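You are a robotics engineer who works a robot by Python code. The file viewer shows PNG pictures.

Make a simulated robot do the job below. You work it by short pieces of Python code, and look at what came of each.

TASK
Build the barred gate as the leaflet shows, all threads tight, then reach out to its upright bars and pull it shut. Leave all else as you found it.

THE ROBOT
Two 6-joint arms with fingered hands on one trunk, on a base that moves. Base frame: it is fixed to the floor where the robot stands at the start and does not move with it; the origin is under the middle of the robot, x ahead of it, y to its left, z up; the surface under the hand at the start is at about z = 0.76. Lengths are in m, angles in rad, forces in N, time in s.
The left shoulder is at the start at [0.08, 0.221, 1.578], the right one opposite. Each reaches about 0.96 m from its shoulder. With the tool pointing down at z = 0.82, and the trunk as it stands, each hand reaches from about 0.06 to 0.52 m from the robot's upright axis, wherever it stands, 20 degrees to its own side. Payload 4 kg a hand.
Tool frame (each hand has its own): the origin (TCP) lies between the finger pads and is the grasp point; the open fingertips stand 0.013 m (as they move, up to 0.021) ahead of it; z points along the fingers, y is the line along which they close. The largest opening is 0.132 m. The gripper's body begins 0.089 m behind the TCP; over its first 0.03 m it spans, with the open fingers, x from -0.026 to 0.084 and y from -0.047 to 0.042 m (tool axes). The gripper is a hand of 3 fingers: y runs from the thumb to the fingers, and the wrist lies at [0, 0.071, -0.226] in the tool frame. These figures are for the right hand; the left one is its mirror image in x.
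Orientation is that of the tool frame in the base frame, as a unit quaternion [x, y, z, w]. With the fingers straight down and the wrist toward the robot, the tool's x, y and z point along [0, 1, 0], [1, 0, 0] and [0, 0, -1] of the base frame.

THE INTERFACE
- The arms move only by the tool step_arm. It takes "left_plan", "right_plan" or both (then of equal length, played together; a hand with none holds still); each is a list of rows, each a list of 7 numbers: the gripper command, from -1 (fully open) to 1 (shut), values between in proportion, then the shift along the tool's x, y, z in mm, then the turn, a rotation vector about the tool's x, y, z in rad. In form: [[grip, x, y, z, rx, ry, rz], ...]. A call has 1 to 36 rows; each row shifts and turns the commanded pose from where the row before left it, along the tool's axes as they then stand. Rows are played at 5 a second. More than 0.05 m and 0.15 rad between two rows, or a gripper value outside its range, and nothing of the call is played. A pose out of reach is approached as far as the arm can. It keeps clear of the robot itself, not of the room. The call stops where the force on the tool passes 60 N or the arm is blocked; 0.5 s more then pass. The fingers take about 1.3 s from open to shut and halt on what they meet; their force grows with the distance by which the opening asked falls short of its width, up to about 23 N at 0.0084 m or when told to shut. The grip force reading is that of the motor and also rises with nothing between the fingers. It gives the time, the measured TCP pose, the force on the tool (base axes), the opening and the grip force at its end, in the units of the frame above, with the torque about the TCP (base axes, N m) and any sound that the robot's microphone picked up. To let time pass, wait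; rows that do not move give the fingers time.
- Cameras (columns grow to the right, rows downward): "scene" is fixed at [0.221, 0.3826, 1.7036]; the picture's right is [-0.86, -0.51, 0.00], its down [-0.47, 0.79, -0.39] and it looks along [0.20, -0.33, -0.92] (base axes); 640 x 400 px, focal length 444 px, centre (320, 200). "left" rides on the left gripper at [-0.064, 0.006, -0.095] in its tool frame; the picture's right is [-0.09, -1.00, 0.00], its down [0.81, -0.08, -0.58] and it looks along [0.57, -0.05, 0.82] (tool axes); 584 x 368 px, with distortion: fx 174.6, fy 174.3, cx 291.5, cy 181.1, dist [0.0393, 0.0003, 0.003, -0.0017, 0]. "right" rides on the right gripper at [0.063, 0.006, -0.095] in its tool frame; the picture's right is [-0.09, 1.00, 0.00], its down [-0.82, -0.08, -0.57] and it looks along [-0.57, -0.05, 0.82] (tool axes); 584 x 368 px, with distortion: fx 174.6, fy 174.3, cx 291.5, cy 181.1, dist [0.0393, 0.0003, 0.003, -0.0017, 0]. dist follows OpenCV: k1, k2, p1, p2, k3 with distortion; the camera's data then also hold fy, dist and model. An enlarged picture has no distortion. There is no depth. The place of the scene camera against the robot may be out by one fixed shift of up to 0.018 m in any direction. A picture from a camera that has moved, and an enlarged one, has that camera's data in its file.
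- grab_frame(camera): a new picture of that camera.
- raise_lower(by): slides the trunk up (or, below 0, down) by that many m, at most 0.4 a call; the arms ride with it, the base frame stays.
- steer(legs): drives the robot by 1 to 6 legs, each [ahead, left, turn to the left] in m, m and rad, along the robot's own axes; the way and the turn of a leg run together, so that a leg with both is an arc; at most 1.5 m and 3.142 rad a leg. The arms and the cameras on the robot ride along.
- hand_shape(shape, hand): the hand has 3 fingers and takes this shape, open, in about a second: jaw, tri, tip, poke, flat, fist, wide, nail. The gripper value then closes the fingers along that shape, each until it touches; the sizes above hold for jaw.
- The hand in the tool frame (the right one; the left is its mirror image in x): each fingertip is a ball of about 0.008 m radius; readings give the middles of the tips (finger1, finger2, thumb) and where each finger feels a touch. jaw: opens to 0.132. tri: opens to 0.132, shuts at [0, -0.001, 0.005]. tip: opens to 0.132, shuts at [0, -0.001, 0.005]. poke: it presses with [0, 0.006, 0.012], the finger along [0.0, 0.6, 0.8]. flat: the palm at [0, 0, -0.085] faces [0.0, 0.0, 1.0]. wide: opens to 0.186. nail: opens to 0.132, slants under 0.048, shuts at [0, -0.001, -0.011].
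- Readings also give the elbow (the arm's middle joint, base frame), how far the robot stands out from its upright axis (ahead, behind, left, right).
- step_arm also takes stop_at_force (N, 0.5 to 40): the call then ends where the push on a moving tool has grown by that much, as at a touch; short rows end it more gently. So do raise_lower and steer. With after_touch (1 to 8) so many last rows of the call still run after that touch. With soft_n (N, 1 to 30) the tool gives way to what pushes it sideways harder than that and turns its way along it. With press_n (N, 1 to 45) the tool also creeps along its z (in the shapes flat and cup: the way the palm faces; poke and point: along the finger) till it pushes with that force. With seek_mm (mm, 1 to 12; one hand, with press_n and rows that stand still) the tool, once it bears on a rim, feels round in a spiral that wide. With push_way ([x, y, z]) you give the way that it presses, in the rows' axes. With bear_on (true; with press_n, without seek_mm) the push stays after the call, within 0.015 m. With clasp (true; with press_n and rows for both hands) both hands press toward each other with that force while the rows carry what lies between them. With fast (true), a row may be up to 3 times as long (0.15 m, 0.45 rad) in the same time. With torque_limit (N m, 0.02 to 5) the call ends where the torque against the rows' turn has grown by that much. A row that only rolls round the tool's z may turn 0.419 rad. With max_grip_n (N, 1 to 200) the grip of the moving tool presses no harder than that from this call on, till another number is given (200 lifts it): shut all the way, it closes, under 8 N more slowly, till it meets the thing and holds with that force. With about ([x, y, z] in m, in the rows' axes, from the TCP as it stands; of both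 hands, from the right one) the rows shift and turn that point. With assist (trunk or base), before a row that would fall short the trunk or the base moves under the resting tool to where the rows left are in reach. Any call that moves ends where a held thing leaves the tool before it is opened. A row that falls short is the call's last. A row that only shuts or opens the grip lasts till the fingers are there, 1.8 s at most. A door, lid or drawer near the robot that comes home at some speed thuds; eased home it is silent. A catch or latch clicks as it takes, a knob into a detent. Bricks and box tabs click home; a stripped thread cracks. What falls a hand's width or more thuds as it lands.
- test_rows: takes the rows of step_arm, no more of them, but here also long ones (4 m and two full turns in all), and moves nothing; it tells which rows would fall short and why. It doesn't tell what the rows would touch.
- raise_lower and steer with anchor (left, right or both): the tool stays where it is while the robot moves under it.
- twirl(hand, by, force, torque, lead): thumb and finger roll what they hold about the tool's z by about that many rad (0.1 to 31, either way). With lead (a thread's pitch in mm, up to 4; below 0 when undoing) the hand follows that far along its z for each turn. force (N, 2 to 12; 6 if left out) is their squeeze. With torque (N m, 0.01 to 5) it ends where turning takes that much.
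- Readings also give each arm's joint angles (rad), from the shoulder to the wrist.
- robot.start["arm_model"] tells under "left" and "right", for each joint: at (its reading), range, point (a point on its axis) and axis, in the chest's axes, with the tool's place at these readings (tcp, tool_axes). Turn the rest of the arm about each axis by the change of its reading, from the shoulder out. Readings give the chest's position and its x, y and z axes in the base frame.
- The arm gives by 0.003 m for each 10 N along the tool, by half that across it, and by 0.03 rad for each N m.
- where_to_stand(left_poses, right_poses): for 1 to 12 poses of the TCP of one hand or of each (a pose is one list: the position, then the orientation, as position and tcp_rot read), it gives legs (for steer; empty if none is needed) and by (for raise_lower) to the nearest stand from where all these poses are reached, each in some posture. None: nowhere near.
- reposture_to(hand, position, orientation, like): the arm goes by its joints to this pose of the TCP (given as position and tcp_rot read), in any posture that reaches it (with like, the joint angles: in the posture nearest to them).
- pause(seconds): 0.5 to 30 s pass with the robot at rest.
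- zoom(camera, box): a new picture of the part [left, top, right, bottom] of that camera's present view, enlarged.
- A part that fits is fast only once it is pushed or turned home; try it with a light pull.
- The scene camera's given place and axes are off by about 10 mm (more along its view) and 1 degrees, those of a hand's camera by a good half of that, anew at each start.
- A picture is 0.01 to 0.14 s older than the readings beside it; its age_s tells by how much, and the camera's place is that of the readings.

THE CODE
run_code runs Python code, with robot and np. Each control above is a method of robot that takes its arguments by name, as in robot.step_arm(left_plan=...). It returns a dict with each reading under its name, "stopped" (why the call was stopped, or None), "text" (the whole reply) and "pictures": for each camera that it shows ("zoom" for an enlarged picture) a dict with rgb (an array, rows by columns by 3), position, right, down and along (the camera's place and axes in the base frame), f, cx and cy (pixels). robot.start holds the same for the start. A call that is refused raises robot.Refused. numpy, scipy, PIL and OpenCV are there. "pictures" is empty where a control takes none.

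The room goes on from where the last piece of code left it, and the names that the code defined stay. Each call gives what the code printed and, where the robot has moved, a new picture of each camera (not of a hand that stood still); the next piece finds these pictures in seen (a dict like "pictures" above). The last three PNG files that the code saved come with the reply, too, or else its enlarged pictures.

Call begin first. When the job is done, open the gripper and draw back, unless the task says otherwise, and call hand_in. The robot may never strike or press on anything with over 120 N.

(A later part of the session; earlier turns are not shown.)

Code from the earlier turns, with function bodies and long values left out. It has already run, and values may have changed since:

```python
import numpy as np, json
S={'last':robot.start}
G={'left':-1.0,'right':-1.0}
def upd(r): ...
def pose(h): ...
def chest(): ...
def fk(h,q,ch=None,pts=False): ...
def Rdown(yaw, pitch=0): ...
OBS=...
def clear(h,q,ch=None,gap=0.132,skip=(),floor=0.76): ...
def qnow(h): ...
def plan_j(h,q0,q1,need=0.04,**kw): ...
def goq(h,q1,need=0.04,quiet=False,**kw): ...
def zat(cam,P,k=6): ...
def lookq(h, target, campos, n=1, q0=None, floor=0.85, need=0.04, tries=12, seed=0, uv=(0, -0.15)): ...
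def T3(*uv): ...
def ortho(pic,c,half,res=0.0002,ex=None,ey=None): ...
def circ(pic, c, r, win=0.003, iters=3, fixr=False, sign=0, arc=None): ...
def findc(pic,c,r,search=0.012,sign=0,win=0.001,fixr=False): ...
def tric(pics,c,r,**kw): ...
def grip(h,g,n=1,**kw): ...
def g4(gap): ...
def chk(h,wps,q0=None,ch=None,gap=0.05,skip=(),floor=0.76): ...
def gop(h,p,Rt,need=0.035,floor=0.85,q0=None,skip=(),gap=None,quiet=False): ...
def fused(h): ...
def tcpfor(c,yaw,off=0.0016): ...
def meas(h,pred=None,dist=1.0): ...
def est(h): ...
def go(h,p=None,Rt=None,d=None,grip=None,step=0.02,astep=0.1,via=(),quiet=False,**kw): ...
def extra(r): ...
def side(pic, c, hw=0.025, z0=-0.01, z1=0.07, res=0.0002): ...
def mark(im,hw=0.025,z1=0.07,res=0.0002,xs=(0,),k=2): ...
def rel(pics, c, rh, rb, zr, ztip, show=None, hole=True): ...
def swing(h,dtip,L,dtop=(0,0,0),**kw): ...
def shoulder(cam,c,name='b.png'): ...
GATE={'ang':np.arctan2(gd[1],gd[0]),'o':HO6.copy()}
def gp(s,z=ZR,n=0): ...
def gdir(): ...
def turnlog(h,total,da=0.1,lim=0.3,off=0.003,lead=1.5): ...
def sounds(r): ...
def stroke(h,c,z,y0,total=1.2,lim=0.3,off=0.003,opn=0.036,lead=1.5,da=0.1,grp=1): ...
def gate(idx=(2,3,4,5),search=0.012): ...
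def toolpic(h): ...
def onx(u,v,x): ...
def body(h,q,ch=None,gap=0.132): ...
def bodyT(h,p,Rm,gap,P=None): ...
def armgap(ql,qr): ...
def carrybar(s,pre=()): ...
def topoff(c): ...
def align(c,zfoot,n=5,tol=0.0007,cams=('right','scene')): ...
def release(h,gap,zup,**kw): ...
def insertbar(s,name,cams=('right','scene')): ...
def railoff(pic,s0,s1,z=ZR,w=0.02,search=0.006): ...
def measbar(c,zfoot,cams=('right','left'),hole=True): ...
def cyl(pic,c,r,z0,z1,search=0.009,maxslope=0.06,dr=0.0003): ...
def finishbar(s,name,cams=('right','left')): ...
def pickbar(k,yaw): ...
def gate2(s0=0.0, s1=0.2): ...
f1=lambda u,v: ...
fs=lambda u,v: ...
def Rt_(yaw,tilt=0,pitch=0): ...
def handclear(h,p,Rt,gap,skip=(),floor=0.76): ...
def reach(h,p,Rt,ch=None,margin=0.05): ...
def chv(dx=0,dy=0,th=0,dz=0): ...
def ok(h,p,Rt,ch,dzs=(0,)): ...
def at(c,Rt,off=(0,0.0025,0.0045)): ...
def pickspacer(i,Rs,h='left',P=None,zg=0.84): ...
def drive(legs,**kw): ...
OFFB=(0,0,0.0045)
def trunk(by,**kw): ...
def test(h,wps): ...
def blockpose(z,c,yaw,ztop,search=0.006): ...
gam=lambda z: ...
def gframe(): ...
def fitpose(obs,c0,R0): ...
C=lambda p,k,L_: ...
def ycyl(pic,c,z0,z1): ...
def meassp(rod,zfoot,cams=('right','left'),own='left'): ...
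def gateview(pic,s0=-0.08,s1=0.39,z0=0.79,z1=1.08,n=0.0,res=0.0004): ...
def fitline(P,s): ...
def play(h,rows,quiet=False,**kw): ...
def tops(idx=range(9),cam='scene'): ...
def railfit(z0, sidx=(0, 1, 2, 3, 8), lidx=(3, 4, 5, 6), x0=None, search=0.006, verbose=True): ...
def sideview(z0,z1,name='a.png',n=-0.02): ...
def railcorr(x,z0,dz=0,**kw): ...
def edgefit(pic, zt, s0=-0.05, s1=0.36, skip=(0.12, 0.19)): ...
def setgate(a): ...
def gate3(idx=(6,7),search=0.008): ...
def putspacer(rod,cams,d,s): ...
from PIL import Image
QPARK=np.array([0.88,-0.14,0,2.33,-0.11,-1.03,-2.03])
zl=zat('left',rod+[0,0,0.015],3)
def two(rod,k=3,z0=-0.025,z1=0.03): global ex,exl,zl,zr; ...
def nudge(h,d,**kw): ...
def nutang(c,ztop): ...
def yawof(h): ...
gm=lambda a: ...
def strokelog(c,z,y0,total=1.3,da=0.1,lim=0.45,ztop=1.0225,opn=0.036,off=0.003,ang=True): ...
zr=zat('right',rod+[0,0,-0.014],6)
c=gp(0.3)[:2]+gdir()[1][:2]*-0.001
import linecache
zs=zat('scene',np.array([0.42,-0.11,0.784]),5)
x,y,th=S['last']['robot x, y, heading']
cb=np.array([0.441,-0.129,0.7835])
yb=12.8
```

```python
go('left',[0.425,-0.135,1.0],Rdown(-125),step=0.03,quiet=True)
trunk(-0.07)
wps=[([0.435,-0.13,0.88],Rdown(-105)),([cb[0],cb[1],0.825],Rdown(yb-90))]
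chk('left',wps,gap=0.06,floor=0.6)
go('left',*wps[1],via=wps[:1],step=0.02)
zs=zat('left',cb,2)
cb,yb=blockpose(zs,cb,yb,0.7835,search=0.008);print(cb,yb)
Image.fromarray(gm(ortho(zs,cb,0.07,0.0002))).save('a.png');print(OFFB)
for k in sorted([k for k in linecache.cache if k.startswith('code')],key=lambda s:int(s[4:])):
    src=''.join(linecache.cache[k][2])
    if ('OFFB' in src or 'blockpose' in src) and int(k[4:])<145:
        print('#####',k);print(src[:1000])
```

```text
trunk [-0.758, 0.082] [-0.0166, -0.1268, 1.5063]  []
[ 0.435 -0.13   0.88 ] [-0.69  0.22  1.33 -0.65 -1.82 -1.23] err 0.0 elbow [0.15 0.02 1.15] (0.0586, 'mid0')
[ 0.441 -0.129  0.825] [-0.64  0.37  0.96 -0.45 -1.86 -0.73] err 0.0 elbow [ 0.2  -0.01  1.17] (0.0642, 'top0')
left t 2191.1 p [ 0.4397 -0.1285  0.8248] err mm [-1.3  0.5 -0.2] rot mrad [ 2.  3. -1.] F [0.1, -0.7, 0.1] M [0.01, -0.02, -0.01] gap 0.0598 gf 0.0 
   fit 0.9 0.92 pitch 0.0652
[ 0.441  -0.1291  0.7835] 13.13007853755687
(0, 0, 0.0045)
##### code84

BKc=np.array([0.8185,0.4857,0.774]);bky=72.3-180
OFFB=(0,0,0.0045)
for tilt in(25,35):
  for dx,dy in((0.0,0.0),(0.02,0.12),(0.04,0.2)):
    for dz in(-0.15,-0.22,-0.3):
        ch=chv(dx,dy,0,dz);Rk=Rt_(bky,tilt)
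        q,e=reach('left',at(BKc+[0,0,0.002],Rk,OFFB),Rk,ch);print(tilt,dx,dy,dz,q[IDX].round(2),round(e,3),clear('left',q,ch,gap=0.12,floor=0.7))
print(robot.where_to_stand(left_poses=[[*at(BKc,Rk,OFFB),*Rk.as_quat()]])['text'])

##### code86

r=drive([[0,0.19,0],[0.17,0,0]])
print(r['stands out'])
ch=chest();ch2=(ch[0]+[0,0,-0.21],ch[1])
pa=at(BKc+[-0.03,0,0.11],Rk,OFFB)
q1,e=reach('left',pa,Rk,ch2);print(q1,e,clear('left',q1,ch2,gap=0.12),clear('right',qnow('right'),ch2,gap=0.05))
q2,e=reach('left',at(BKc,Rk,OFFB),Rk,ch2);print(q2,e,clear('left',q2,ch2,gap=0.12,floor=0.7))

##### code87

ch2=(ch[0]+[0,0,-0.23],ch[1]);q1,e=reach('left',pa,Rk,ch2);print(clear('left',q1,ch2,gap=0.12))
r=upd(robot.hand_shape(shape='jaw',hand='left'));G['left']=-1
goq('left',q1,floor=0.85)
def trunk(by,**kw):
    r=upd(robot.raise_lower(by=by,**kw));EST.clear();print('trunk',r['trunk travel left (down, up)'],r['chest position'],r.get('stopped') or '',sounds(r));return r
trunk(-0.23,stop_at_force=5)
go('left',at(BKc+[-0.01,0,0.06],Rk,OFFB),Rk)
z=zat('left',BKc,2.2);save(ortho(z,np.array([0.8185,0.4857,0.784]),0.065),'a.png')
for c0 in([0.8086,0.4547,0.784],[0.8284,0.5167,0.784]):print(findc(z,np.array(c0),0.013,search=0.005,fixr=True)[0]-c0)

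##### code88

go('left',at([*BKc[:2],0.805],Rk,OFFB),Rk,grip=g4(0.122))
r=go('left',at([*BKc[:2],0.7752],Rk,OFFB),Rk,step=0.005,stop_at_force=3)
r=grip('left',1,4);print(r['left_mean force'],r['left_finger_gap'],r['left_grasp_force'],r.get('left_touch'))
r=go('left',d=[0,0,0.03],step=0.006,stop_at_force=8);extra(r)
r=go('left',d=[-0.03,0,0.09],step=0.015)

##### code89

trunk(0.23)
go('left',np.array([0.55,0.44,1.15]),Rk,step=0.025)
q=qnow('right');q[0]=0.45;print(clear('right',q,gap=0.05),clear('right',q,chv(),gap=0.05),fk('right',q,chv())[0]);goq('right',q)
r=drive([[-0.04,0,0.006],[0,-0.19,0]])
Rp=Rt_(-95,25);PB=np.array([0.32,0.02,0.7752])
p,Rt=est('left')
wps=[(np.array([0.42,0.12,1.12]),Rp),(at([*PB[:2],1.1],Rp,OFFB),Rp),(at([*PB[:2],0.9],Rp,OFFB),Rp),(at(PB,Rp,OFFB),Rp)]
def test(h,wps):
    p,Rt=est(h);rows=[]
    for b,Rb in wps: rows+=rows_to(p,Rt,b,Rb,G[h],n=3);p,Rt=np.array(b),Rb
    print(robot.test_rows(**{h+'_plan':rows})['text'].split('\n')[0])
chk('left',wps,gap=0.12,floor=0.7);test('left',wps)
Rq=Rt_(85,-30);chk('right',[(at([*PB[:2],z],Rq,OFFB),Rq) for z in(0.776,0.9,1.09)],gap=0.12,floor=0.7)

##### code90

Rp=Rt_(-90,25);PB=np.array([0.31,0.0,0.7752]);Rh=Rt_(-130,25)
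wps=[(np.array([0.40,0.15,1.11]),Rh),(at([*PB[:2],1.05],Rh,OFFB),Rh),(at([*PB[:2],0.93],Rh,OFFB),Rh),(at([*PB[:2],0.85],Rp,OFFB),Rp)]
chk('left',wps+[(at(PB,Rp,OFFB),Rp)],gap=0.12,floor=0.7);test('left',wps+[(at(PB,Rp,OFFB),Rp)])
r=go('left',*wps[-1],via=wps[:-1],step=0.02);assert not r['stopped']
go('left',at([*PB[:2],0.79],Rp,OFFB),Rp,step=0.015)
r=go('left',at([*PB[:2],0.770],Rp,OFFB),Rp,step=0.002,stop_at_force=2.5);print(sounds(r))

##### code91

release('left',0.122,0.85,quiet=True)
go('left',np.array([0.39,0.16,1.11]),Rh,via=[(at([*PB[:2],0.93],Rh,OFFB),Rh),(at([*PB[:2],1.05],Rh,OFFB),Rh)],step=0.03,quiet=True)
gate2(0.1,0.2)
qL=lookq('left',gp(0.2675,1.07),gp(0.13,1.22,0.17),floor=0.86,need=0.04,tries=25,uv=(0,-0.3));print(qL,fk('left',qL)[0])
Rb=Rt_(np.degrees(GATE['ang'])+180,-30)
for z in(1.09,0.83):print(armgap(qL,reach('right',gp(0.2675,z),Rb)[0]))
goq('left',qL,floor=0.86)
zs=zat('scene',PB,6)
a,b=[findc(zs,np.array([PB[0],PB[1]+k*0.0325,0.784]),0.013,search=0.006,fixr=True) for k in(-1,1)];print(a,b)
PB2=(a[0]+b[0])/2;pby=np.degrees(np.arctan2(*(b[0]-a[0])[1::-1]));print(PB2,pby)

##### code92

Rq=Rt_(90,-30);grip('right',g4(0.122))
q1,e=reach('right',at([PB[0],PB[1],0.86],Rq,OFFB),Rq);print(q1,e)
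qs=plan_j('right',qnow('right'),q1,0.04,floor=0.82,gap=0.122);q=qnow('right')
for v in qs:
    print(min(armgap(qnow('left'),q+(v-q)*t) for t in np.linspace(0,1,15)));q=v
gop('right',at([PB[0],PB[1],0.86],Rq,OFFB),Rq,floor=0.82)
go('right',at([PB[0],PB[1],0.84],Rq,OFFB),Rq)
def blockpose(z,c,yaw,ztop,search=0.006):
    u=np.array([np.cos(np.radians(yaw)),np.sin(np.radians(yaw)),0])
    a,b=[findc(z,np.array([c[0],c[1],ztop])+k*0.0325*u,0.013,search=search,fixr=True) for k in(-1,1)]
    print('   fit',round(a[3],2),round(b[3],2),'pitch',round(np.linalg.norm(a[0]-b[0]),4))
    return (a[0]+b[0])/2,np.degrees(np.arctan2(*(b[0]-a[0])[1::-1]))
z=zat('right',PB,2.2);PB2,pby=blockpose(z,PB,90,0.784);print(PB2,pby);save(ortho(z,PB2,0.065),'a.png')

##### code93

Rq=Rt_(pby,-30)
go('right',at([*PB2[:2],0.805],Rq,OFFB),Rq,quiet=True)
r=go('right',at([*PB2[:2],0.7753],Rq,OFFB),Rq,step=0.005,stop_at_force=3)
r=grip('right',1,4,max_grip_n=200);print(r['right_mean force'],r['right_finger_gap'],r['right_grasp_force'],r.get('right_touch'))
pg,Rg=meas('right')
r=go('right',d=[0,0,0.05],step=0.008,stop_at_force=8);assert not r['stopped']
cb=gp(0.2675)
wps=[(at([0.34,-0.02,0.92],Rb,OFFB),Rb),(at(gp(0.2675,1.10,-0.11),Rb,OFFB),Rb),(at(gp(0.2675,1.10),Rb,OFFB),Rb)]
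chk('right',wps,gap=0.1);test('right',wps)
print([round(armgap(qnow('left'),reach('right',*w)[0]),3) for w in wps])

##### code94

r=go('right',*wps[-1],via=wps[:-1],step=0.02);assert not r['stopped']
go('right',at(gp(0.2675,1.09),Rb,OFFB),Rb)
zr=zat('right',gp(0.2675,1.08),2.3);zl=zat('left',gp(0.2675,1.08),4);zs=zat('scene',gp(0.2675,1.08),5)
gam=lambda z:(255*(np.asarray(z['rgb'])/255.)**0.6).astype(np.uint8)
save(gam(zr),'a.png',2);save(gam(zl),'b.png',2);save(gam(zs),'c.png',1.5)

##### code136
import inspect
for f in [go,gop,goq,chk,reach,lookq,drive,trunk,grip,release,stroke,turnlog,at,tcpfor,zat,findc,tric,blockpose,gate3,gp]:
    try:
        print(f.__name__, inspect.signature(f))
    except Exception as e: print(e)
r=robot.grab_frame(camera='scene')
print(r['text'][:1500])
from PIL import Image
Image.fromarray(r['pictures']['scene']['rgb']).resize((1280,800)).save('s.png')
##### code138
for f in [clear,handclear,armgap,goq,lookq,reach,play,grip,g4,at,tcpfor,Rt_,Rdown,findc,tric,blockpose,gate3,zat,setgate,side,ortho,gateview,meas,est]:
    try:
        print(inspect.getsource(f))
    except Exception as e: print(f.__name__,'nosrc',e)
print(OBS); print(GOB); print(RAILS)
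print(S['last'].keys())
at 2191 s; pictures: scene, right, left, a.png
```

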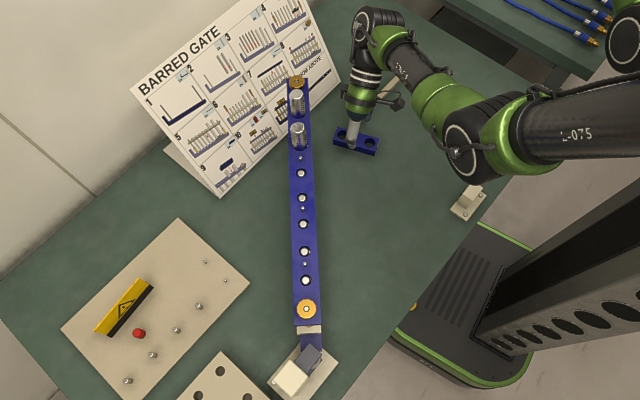

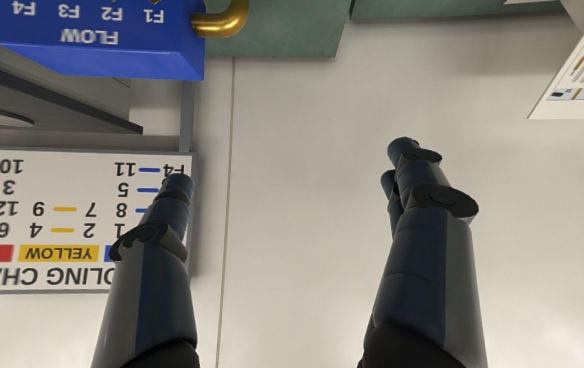

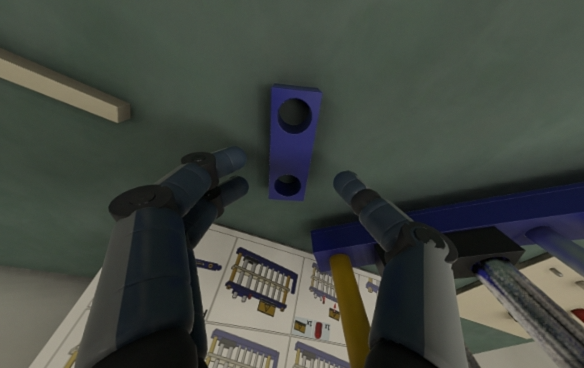

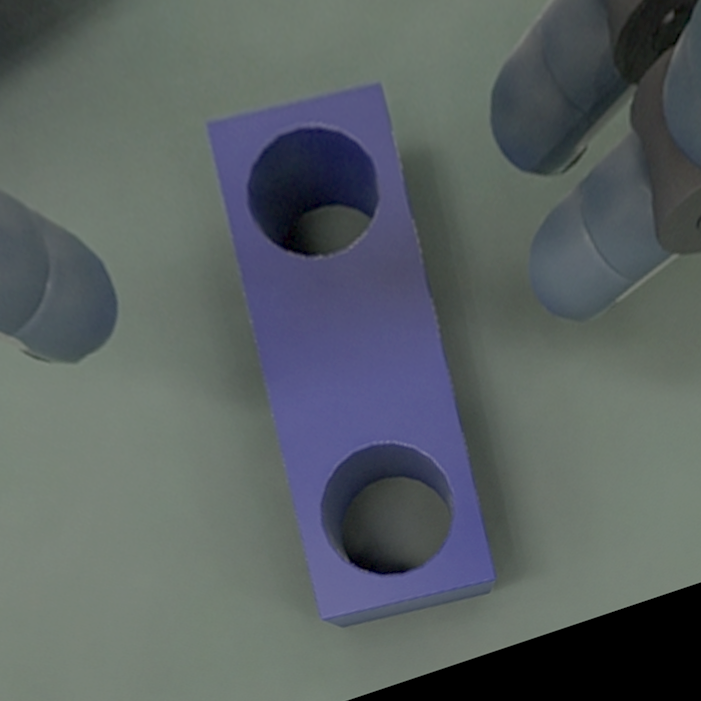

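```python
Rk=Rdown(yb-90)
go('left',[cb[0],cb[1],0.80],Rk,quiet=True)
r=go('left',[cb[0],cb[1],0.7785],Rk,step=0.005,stop_at_force=3)
assert not r['stopped']
r=grip('left',1,4,max_grip_n=200);print(r['left_mean force'],r['left_finger_gap'],r['left_grasp_force'],r.get('left_touch'))
pg,Rg=meas('left')
r=go('left',d=[0,0,0.045],step=0.008,stop_at_force=8)
p,Rt=est('left');zb=p[2]+0.7835-pg[2]
zs=zat('left',np.array([p[0],p[1],zb]),1.7)
c2,y2=blockpose(zs,p,yb,zb,search=0.005);print(Rt.inv().apply(c2-p),y2-(yawof('left')+90))
Image.fromarray(gm(ortho(zs,c2,0.07,0.0002))).save('a.png')
```

```text
left t 2193.6 p [ 0.4412 -0.1291  0.778 ] err mm [ 0.2 -0.  -0.5] rot mrad [-1.  0.  1.] F [-1.2, -0.6, 0.5] M [-0.04, -0.02, 0.02] gap 0.0598 gf 0.0 
[0.17, -0.04, 0.13] 0.0338 22.6 [[-0.0109, 0.0177, 0.005], [0.012, 0.0176, 0.0048], [0.0, -0.0182, 0.0031]]
left t 2198.0 p [ 0.4413 -0.1295  0.8219] err mm [-0.3 -0.2  0. ] rot mrad [-0.  1.  0.] F [-0.1, 0.6, -0.3] M [-0.01, -0.02, 0.01] gap 0.0338 gf 23.5 
   fit 0.99 0.82 pitch 0.0658
[-0.0002  0.0008 -0.0066] -0.11451165943486963
at 2198 s; pictures: scene, left, a.png
```

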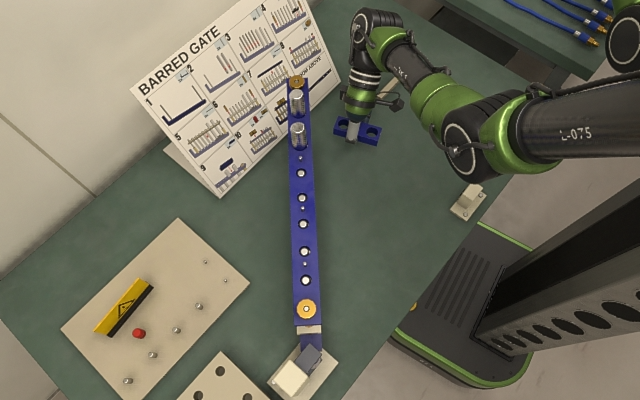

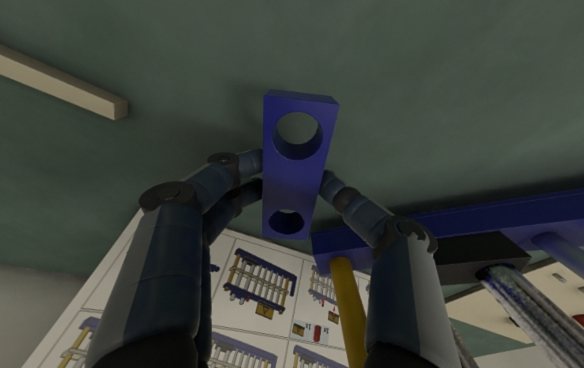

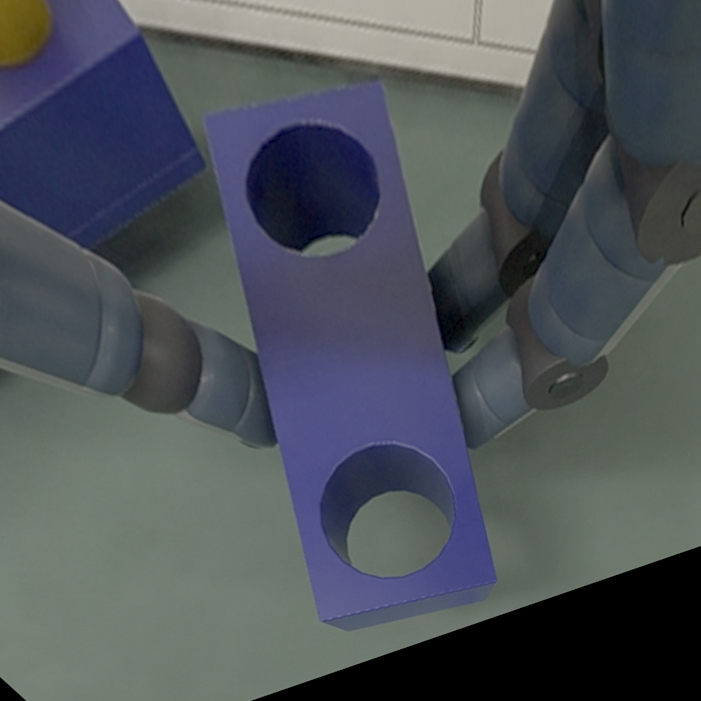

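```python
go('left',[0.425,-0.135,1.0],Rdown(-135),via=[([0.435,-0.13,0.88],Rdown(-105))],step=0.02,quiet=True)
trunk(0.07)
gate3()
ya=np.degrees(GATE['ang'])-90;Rb=Rdown(ya);OFFK=np.array([-0.0005,0.0008,0.0175])
tb=gp(0.2675,1.06,-0.001)
wps=[([0.425,-0.125,1.11],Rb),(at(tb+[0,0,0.03],Rb,OFFK),Rb),(at(tb+[0,0,0.012],Rb,OFFK),Rb)]
chk('left',wps+[(at(tb+[0,0,-0.052],Rb,OFFK),Rb)],gap=0.036,skip=('H0','H1'))
go('left',*wps[-1],via=wps[:-1],step=0.02)
for cp in [(0.30,-0.16,1.065),(0.36,-0.22,1.065),(0.42,-0.24,1.065)]:
    q=lookq('right',tb,np.array(cp),floor=0.9,need=0.03)
    print(cp,None if q is None else (np.round(q,2),np.round(fk('right',q)[0],3),clear('right',q),round(float(armgap(qnow('left'),q)),3)))
```

```text
trunk [-0.828, 0.012] [-0.0163, -0.1293, 1.5725]  []
gate -55.19 [0.13 0.13]
[ 0.425 -0.125  1.11 ] [-0.7   0.12  1.95 -0.68 -1.79 -2.09] err 0.0 elbow [0.12 0.04 1.21] (0.1185, 'farnut')
[0.483 0.029 1.108] [-0.28  0.06  2.01 -0.52 -1.58 -2.4 ] err 0.0 elbow [0.12 0.07 1.2 ] (0.085, 'top1')
[0.483 0.029 1.09 ] [-0.28  0.05  1.97 -0.52 -1.54 -2.37] err 0.0 elbow [0.11 0.08 1.2 ] (0.0672, 'top1')
[0.483 0.029 1.026] [-0.28  0.    1.83 -0.53 -1.38 -2.28] err 0.0 elbow [0.1  0.08 1.2 ] (0.006, 'top1')
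left t 2205.6 p [0.4828 0.0292 1.09  ] err mm [0.2 0.6 0.5] rot mrad [ 5. -6. -2.] F [0.2, -0.6, 0.1] M [0.01, -0.01, 0.0] gap 0.0335 gf 23.0 
(0.3, -0.16, 1.065) (array([-0.27, -0.35,  0.  ,  1.91,  0.55, -0.97, -1.33]), array([ 0.389, -0.087,  1.067]), (0.102, 'top0'), 0.043)
(0.36, -0.22, 1.065) (array([-0.11, -0.22,  0.  ,  1.88,  0.59, -1.09, -1.92]), array([ 0.42 , -0.122,  1.072]), (0.0828, 'top0'), 0.063)
(0.42, -0.24, 1.065) (array([-0.07, -0.11,  0.  ,  1.8 ,  0.7 , -1.05, -2.36]), array([ 0.453, -0.13 ,  1.075]), (0.0689, 'top0'), 0.071)
at 2206 s; pictures: scene, right, left, 2381_zoom.png, 2382_zoom.png
```

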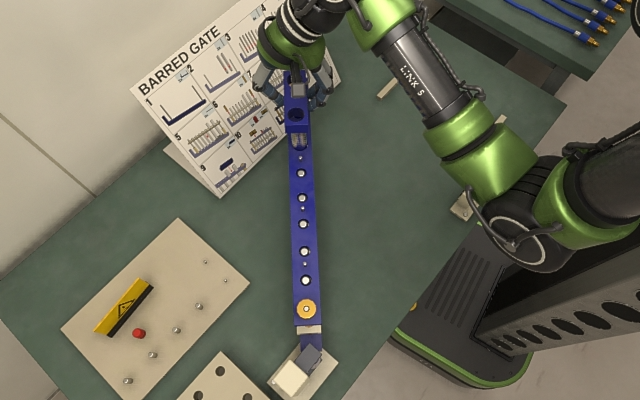

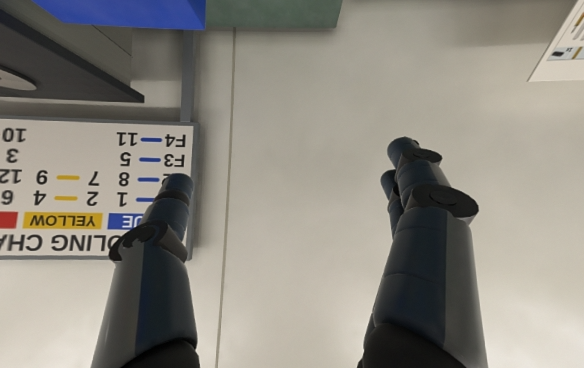

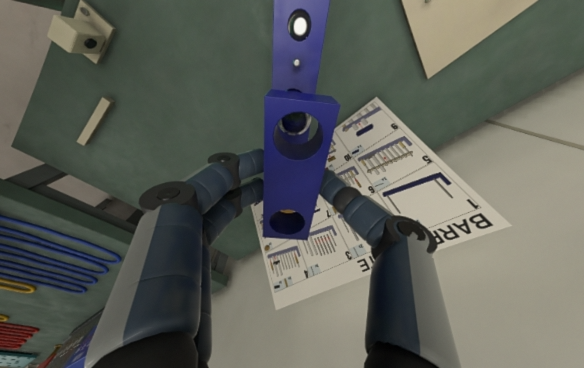

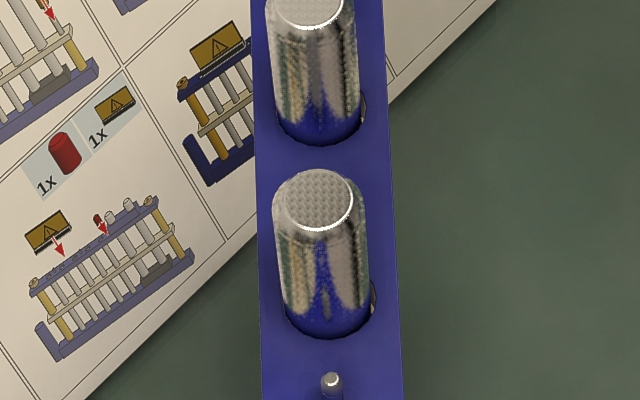

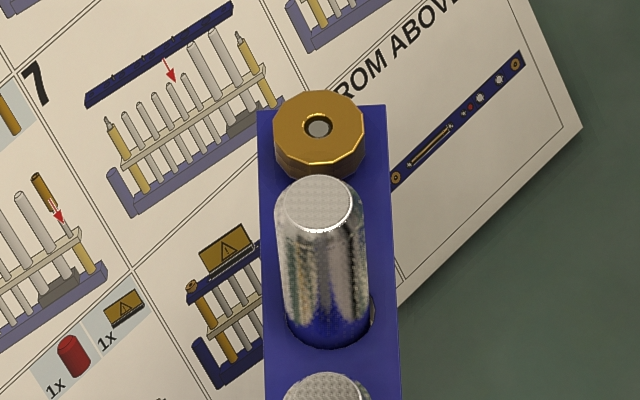

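```python
qf,_=reach('left',at(tb+[0,0,-0.052],Rb,OFFK),Rb)
def safeq(h,q,floor=0.9,need=0.03,mingap=0.035):
    o='left' if h=='right' else 'right'
    q0=qnow(h);m=9
    for v in plan_j(h,q0,np.array(q),need,floor=floor):
        for t in np.linspace(0,1,15):
            qq=q0+(v-q0)*t;m=min(m,armgap(qnow('left'),qq) if h=='right' else armgap(qq,qnow('right')))
        q0=v
    print('min arm gap',round(m,3));assert m>mingap
    return goq(h,q,floor=floor,need=need,quiet=True)
q=lookq('right',tb,np.array((0.30,-0.19,1.06)),floor=0.9,need=0.03);print(q,armgap(qf,q),armgap(qnow('left'),q))
safeq('right',q)
def blk():
    global zr,zl
    zr=zat('right',tb+[0,0,0.005],3.2);zl=zat('left',gp(0.245,1.075),2.5)
    a=gateview(zr,0.19,0.38,0.995,1.11,n=-0.018,res=0.0002);b=gateview(zr,0.19,0.38,0.995,1.11,n=0,res=0.0002)
    for im in (a,b):
        for s in (0.217,0.235,0.3,0.318):im[::4,int(round((s-0.19)/0.0002))]=(255,0,0)
    Image.fromarray(gm(np.vstack([a,b]))).save('b.png');Image.fromarray(gm(zl['rgb'])).resize((1168,736)).save('a.png')
blk()
```

```text
[-0.1842 -0.3725  0.      1.9335  0.5794 -0.9896 -1.5513] 0.07828819586229063 0.06721777430229525
min arm gap 0.067
at 2210 s; pictures: scene, right, b.png, a.png
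```

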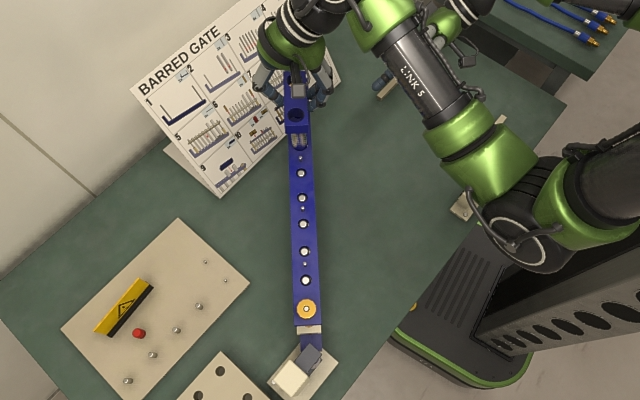

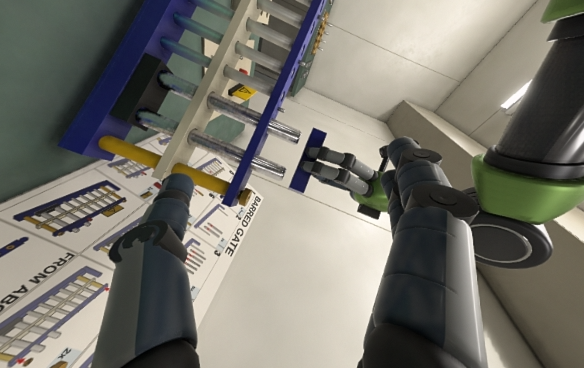

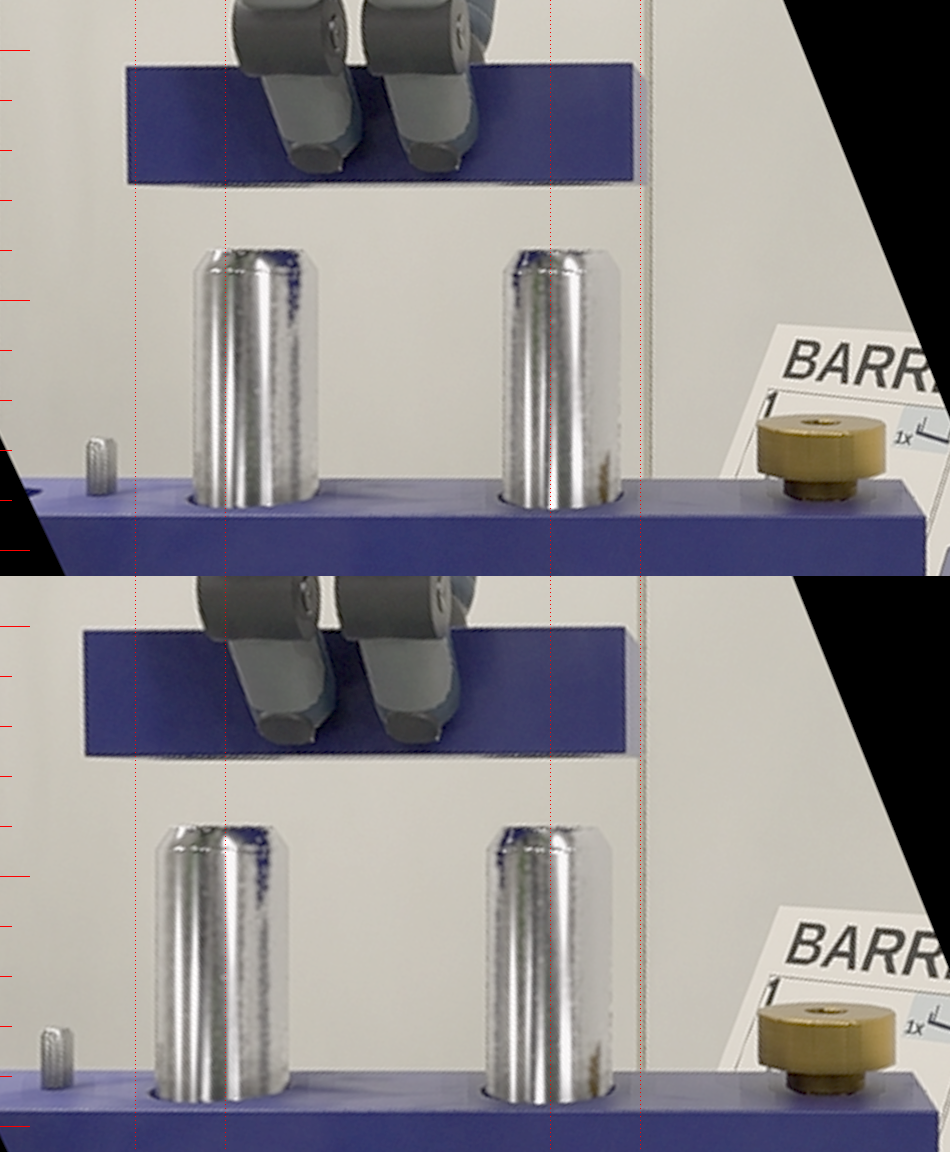

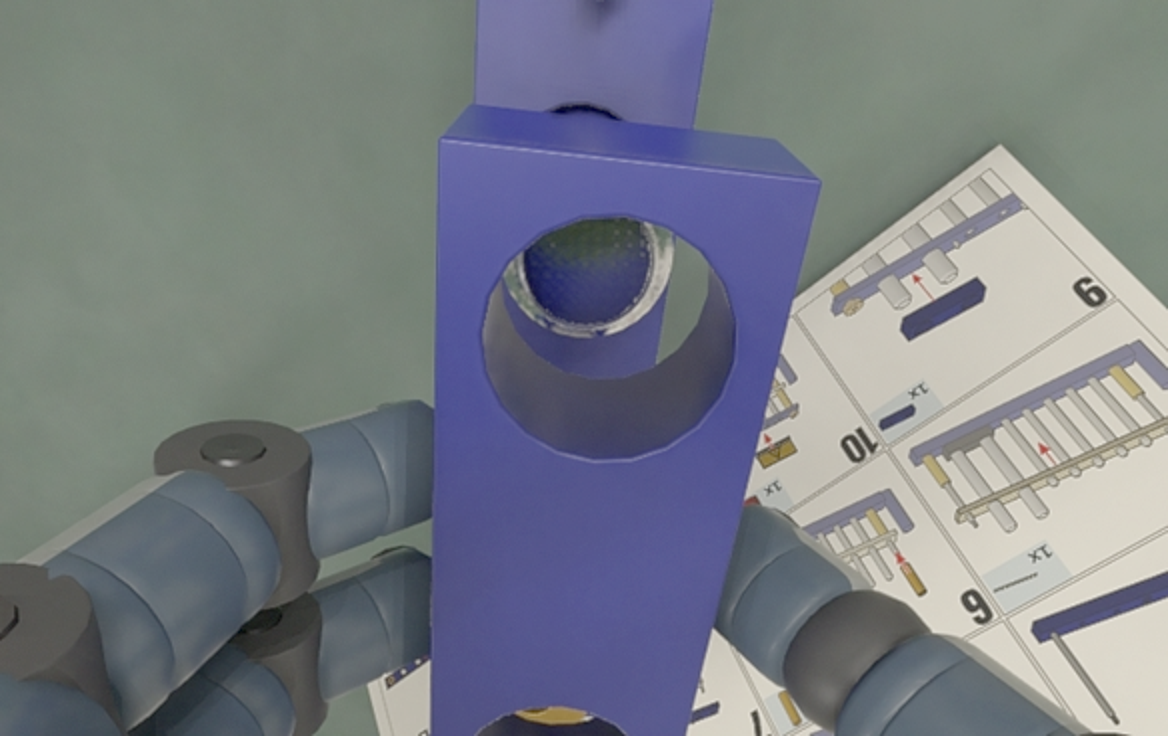

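```python
def blkerr():
    p,Rt=est('left');zb=p[2]+0.007
    z=zat('left',np.array([p[0],p[1],zb]),1.7)
    c2,y2=blockpose(z,p,np.degrees(GATE['ang']),zb,search=0.004)
    h1=findc(zl,c2-0.0325*gdir()[0],0.013,search=0.003,fixr=True)
    b=findc(zl,gp(0.235,1.06),0.009,search=0.004)
    print('block',gframe().inv().apply(c2-gp(0.2675,zb)),y2-np.degrees(GATE['ang']),'hole',gframe().inv().apply(h1[0]-gp(0.235,zb)),h1[3],'bar',gframe().inv().apply(b[0]-gp(0.235,1.06)),b[1:])
blkerr()
```

```text
fit 0.98 0.81 pitch 0.0658
block [-0.0006  0.0002  0.    ] -0.25141535303678353 hole [-0.0009  0.0004  0.    ] 0.9888888888888889 bar [ 0.0007 -0.0006  0.    ] (np.float64(0.009155521507688365), 0.00012876139478406326, 0.7555555555555555)
at 2210 s; pictures: 2391_zoom.png
```

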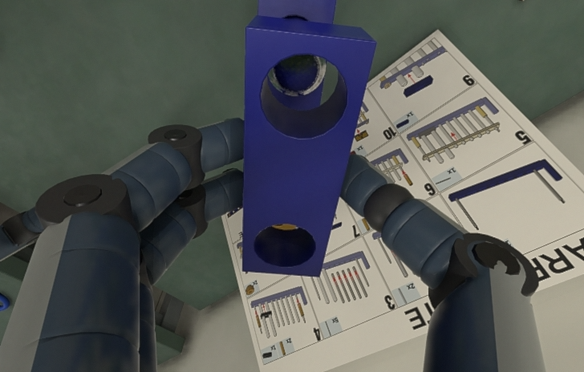

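```python
u_,n_=gdir()
nudge('left',0.0012*u_-0.0009*n_+[0,0,-0.008])
r=nudge('left',[0,0,-0.025],mm=2,stop_at_force=3)
if not r.get('stopped'):
    r=nudge('left',[0,0,-0.036],mm=2,stop_at_force=4)
blk()
```

```text
p [0.4825 0.0276 1.0822] F [-0.4, 0.2, -1.2] M [0.01, 0.01, 0.0] gap 0.0335  []
p [0.4811 0.0278 1.0714] F [-0.5, -0.8, -2.7] M [-0.02, -0.05, 0.04] gap 0.0338 stopped in row 8 (left hand): the force on the tool changed by as much as was asked; the commanded pose now lies on the row's line, as far along as the tool got []
at 2213 s; pictures: scene, left, b.png, a.png
```

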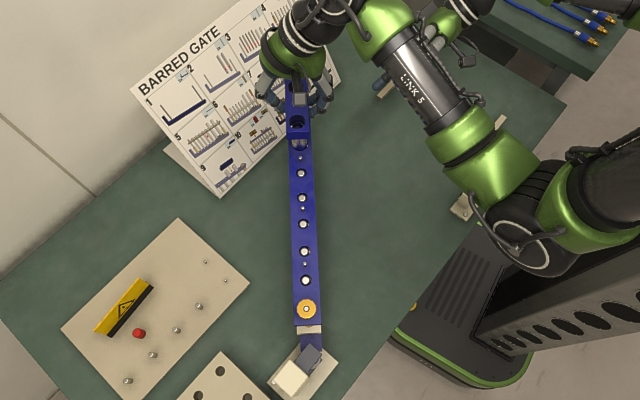

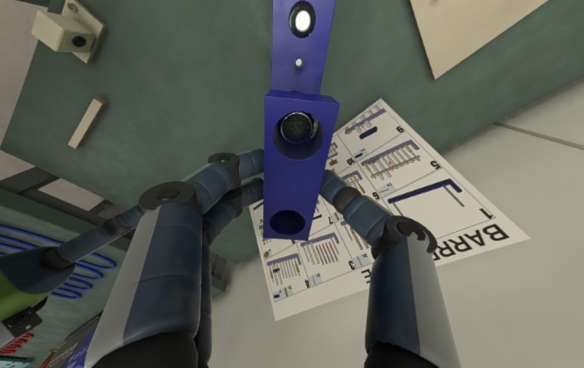

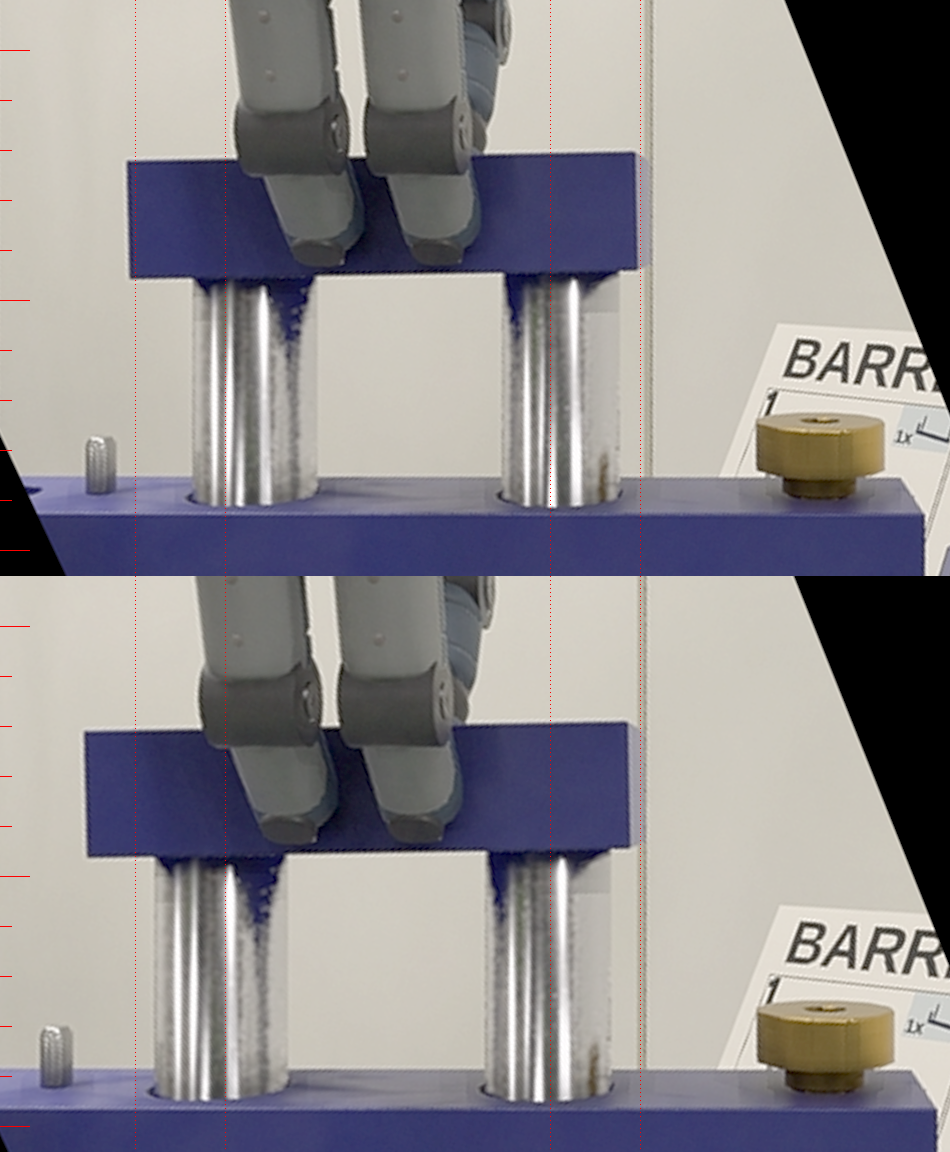

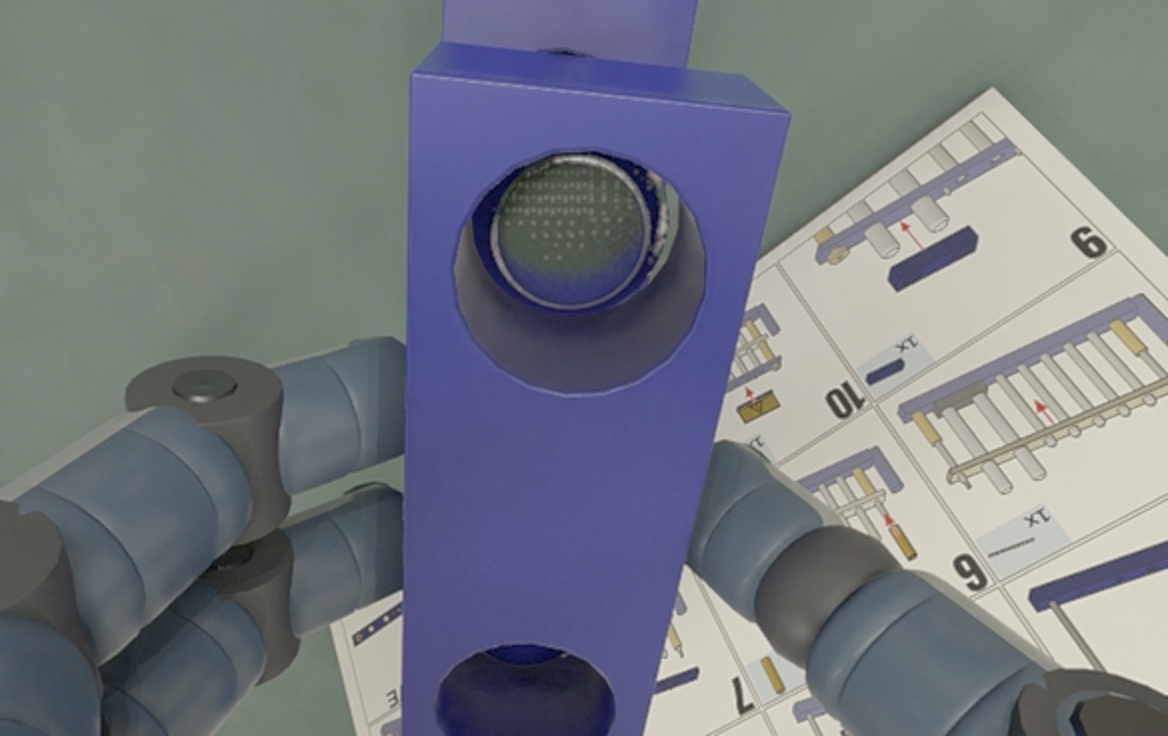

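```python
nudge('left',0.0006*u_+[0,0,0.0])
for i in range(3):
    r=nudge('left',[0,0,-0.004],mm=1,stop_at_force=6,rest=2)
    print(r.get('left_mean force'))
    if r.get('stopped'):break
blk()
```

```text
p [0.4814 0.0275 1.0715] F [-2.3, -0.1, -1.3] M [-0.05, 0.04, 0.03] gap 0.0338  []
p [0.4819 0.027  1.0679] F [-0.8, 0.5, -0.6] M [0.03, 0.0, 0.01] gap 0.0336  []
[-0.06, -0.29, -0.47]
p [0.482  0.0272 1.064 ] F [0.7, 0.1, 0.2] M [0.04, -0.05, 0.0] gap 0.0336  []
[0.28, 0.44, -1.01]
p [0.4824 0.0274 1.0598] F [1.5, -0.8, -1.3] M [0.01, -0.01, -0.01] gap 0.0336  []
[0.16, 0.02, -0.76]
at 2219 s; pictures: scene, left, b.png, a.png
```

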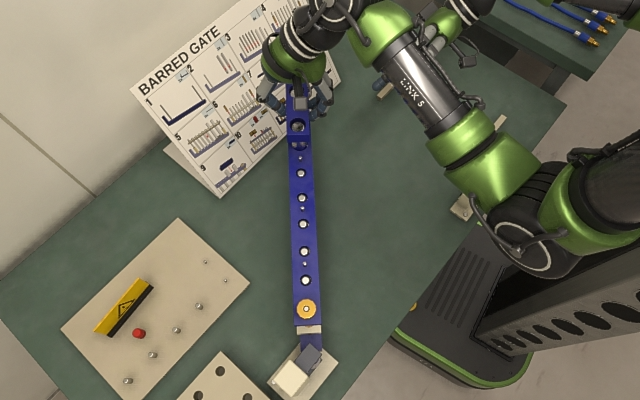

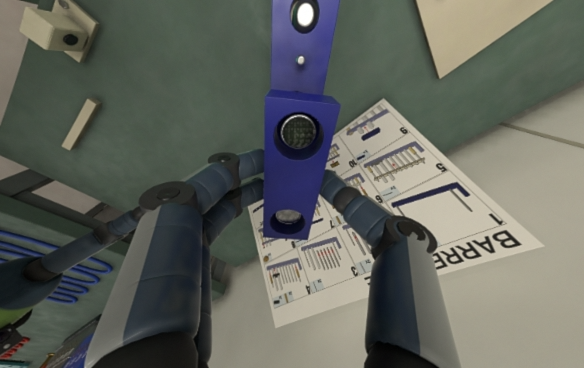

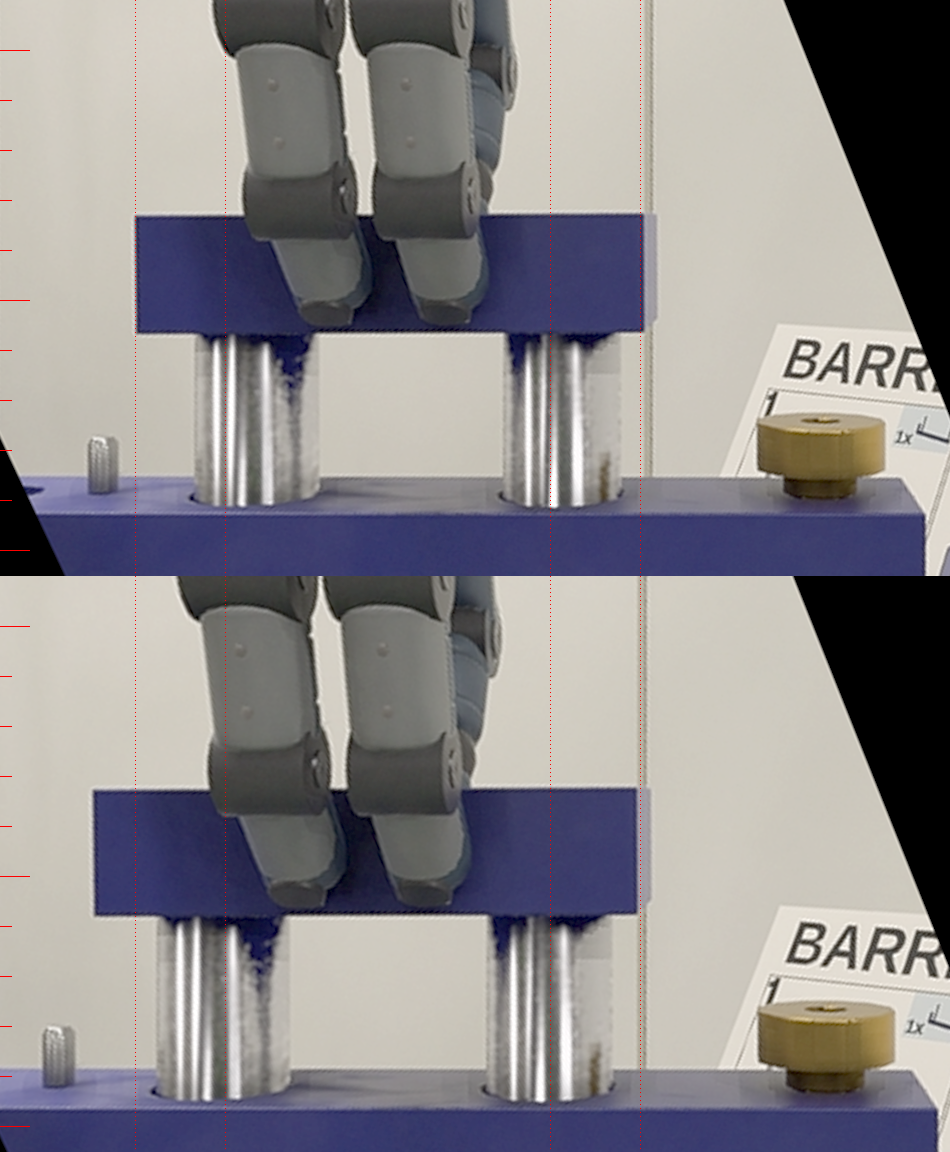

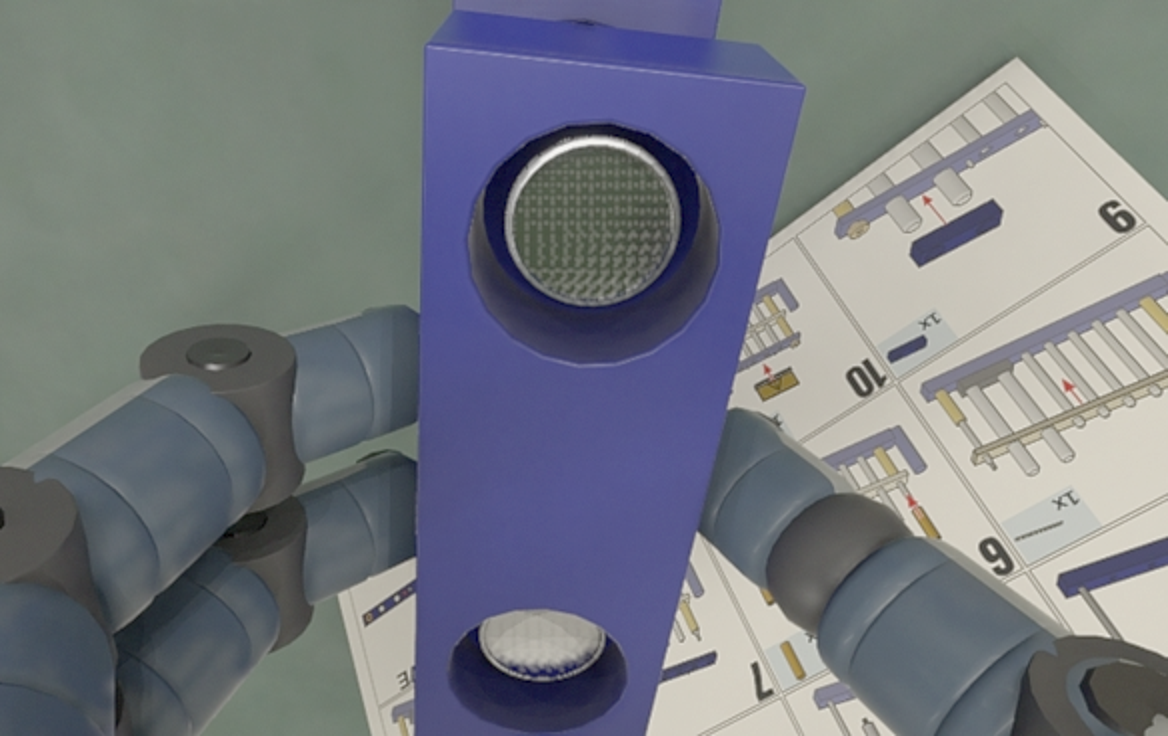

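```python
r=nudge('left',[0,0,-0.030],mm=2,stop_at_force=5)
if not r.get('stopped'):
    r=nudge('left',[0,0,-0.009],mm=0.7,stop_at_force=6,rest=2)
blk()
```

```text
p [0.4822 0.0273 1.0301] F [0.5, 0.6, -0.5] M [-0.04, 0.0, 0.03] gap 0.0336  []
p [0.4819 0.0272 1.0247] F [-1.5, 0.4, 1.3] M [0.0, 0.02, -0.01] gap 0.0339 stopped in row 13 (left hand): the force on the tool changed by as much as was asked; the commanded pose now lies on the row's line, as far along as the tool got ['heard: snap']
at 2226 s; pictures: scene, left, b.png, a.png
```

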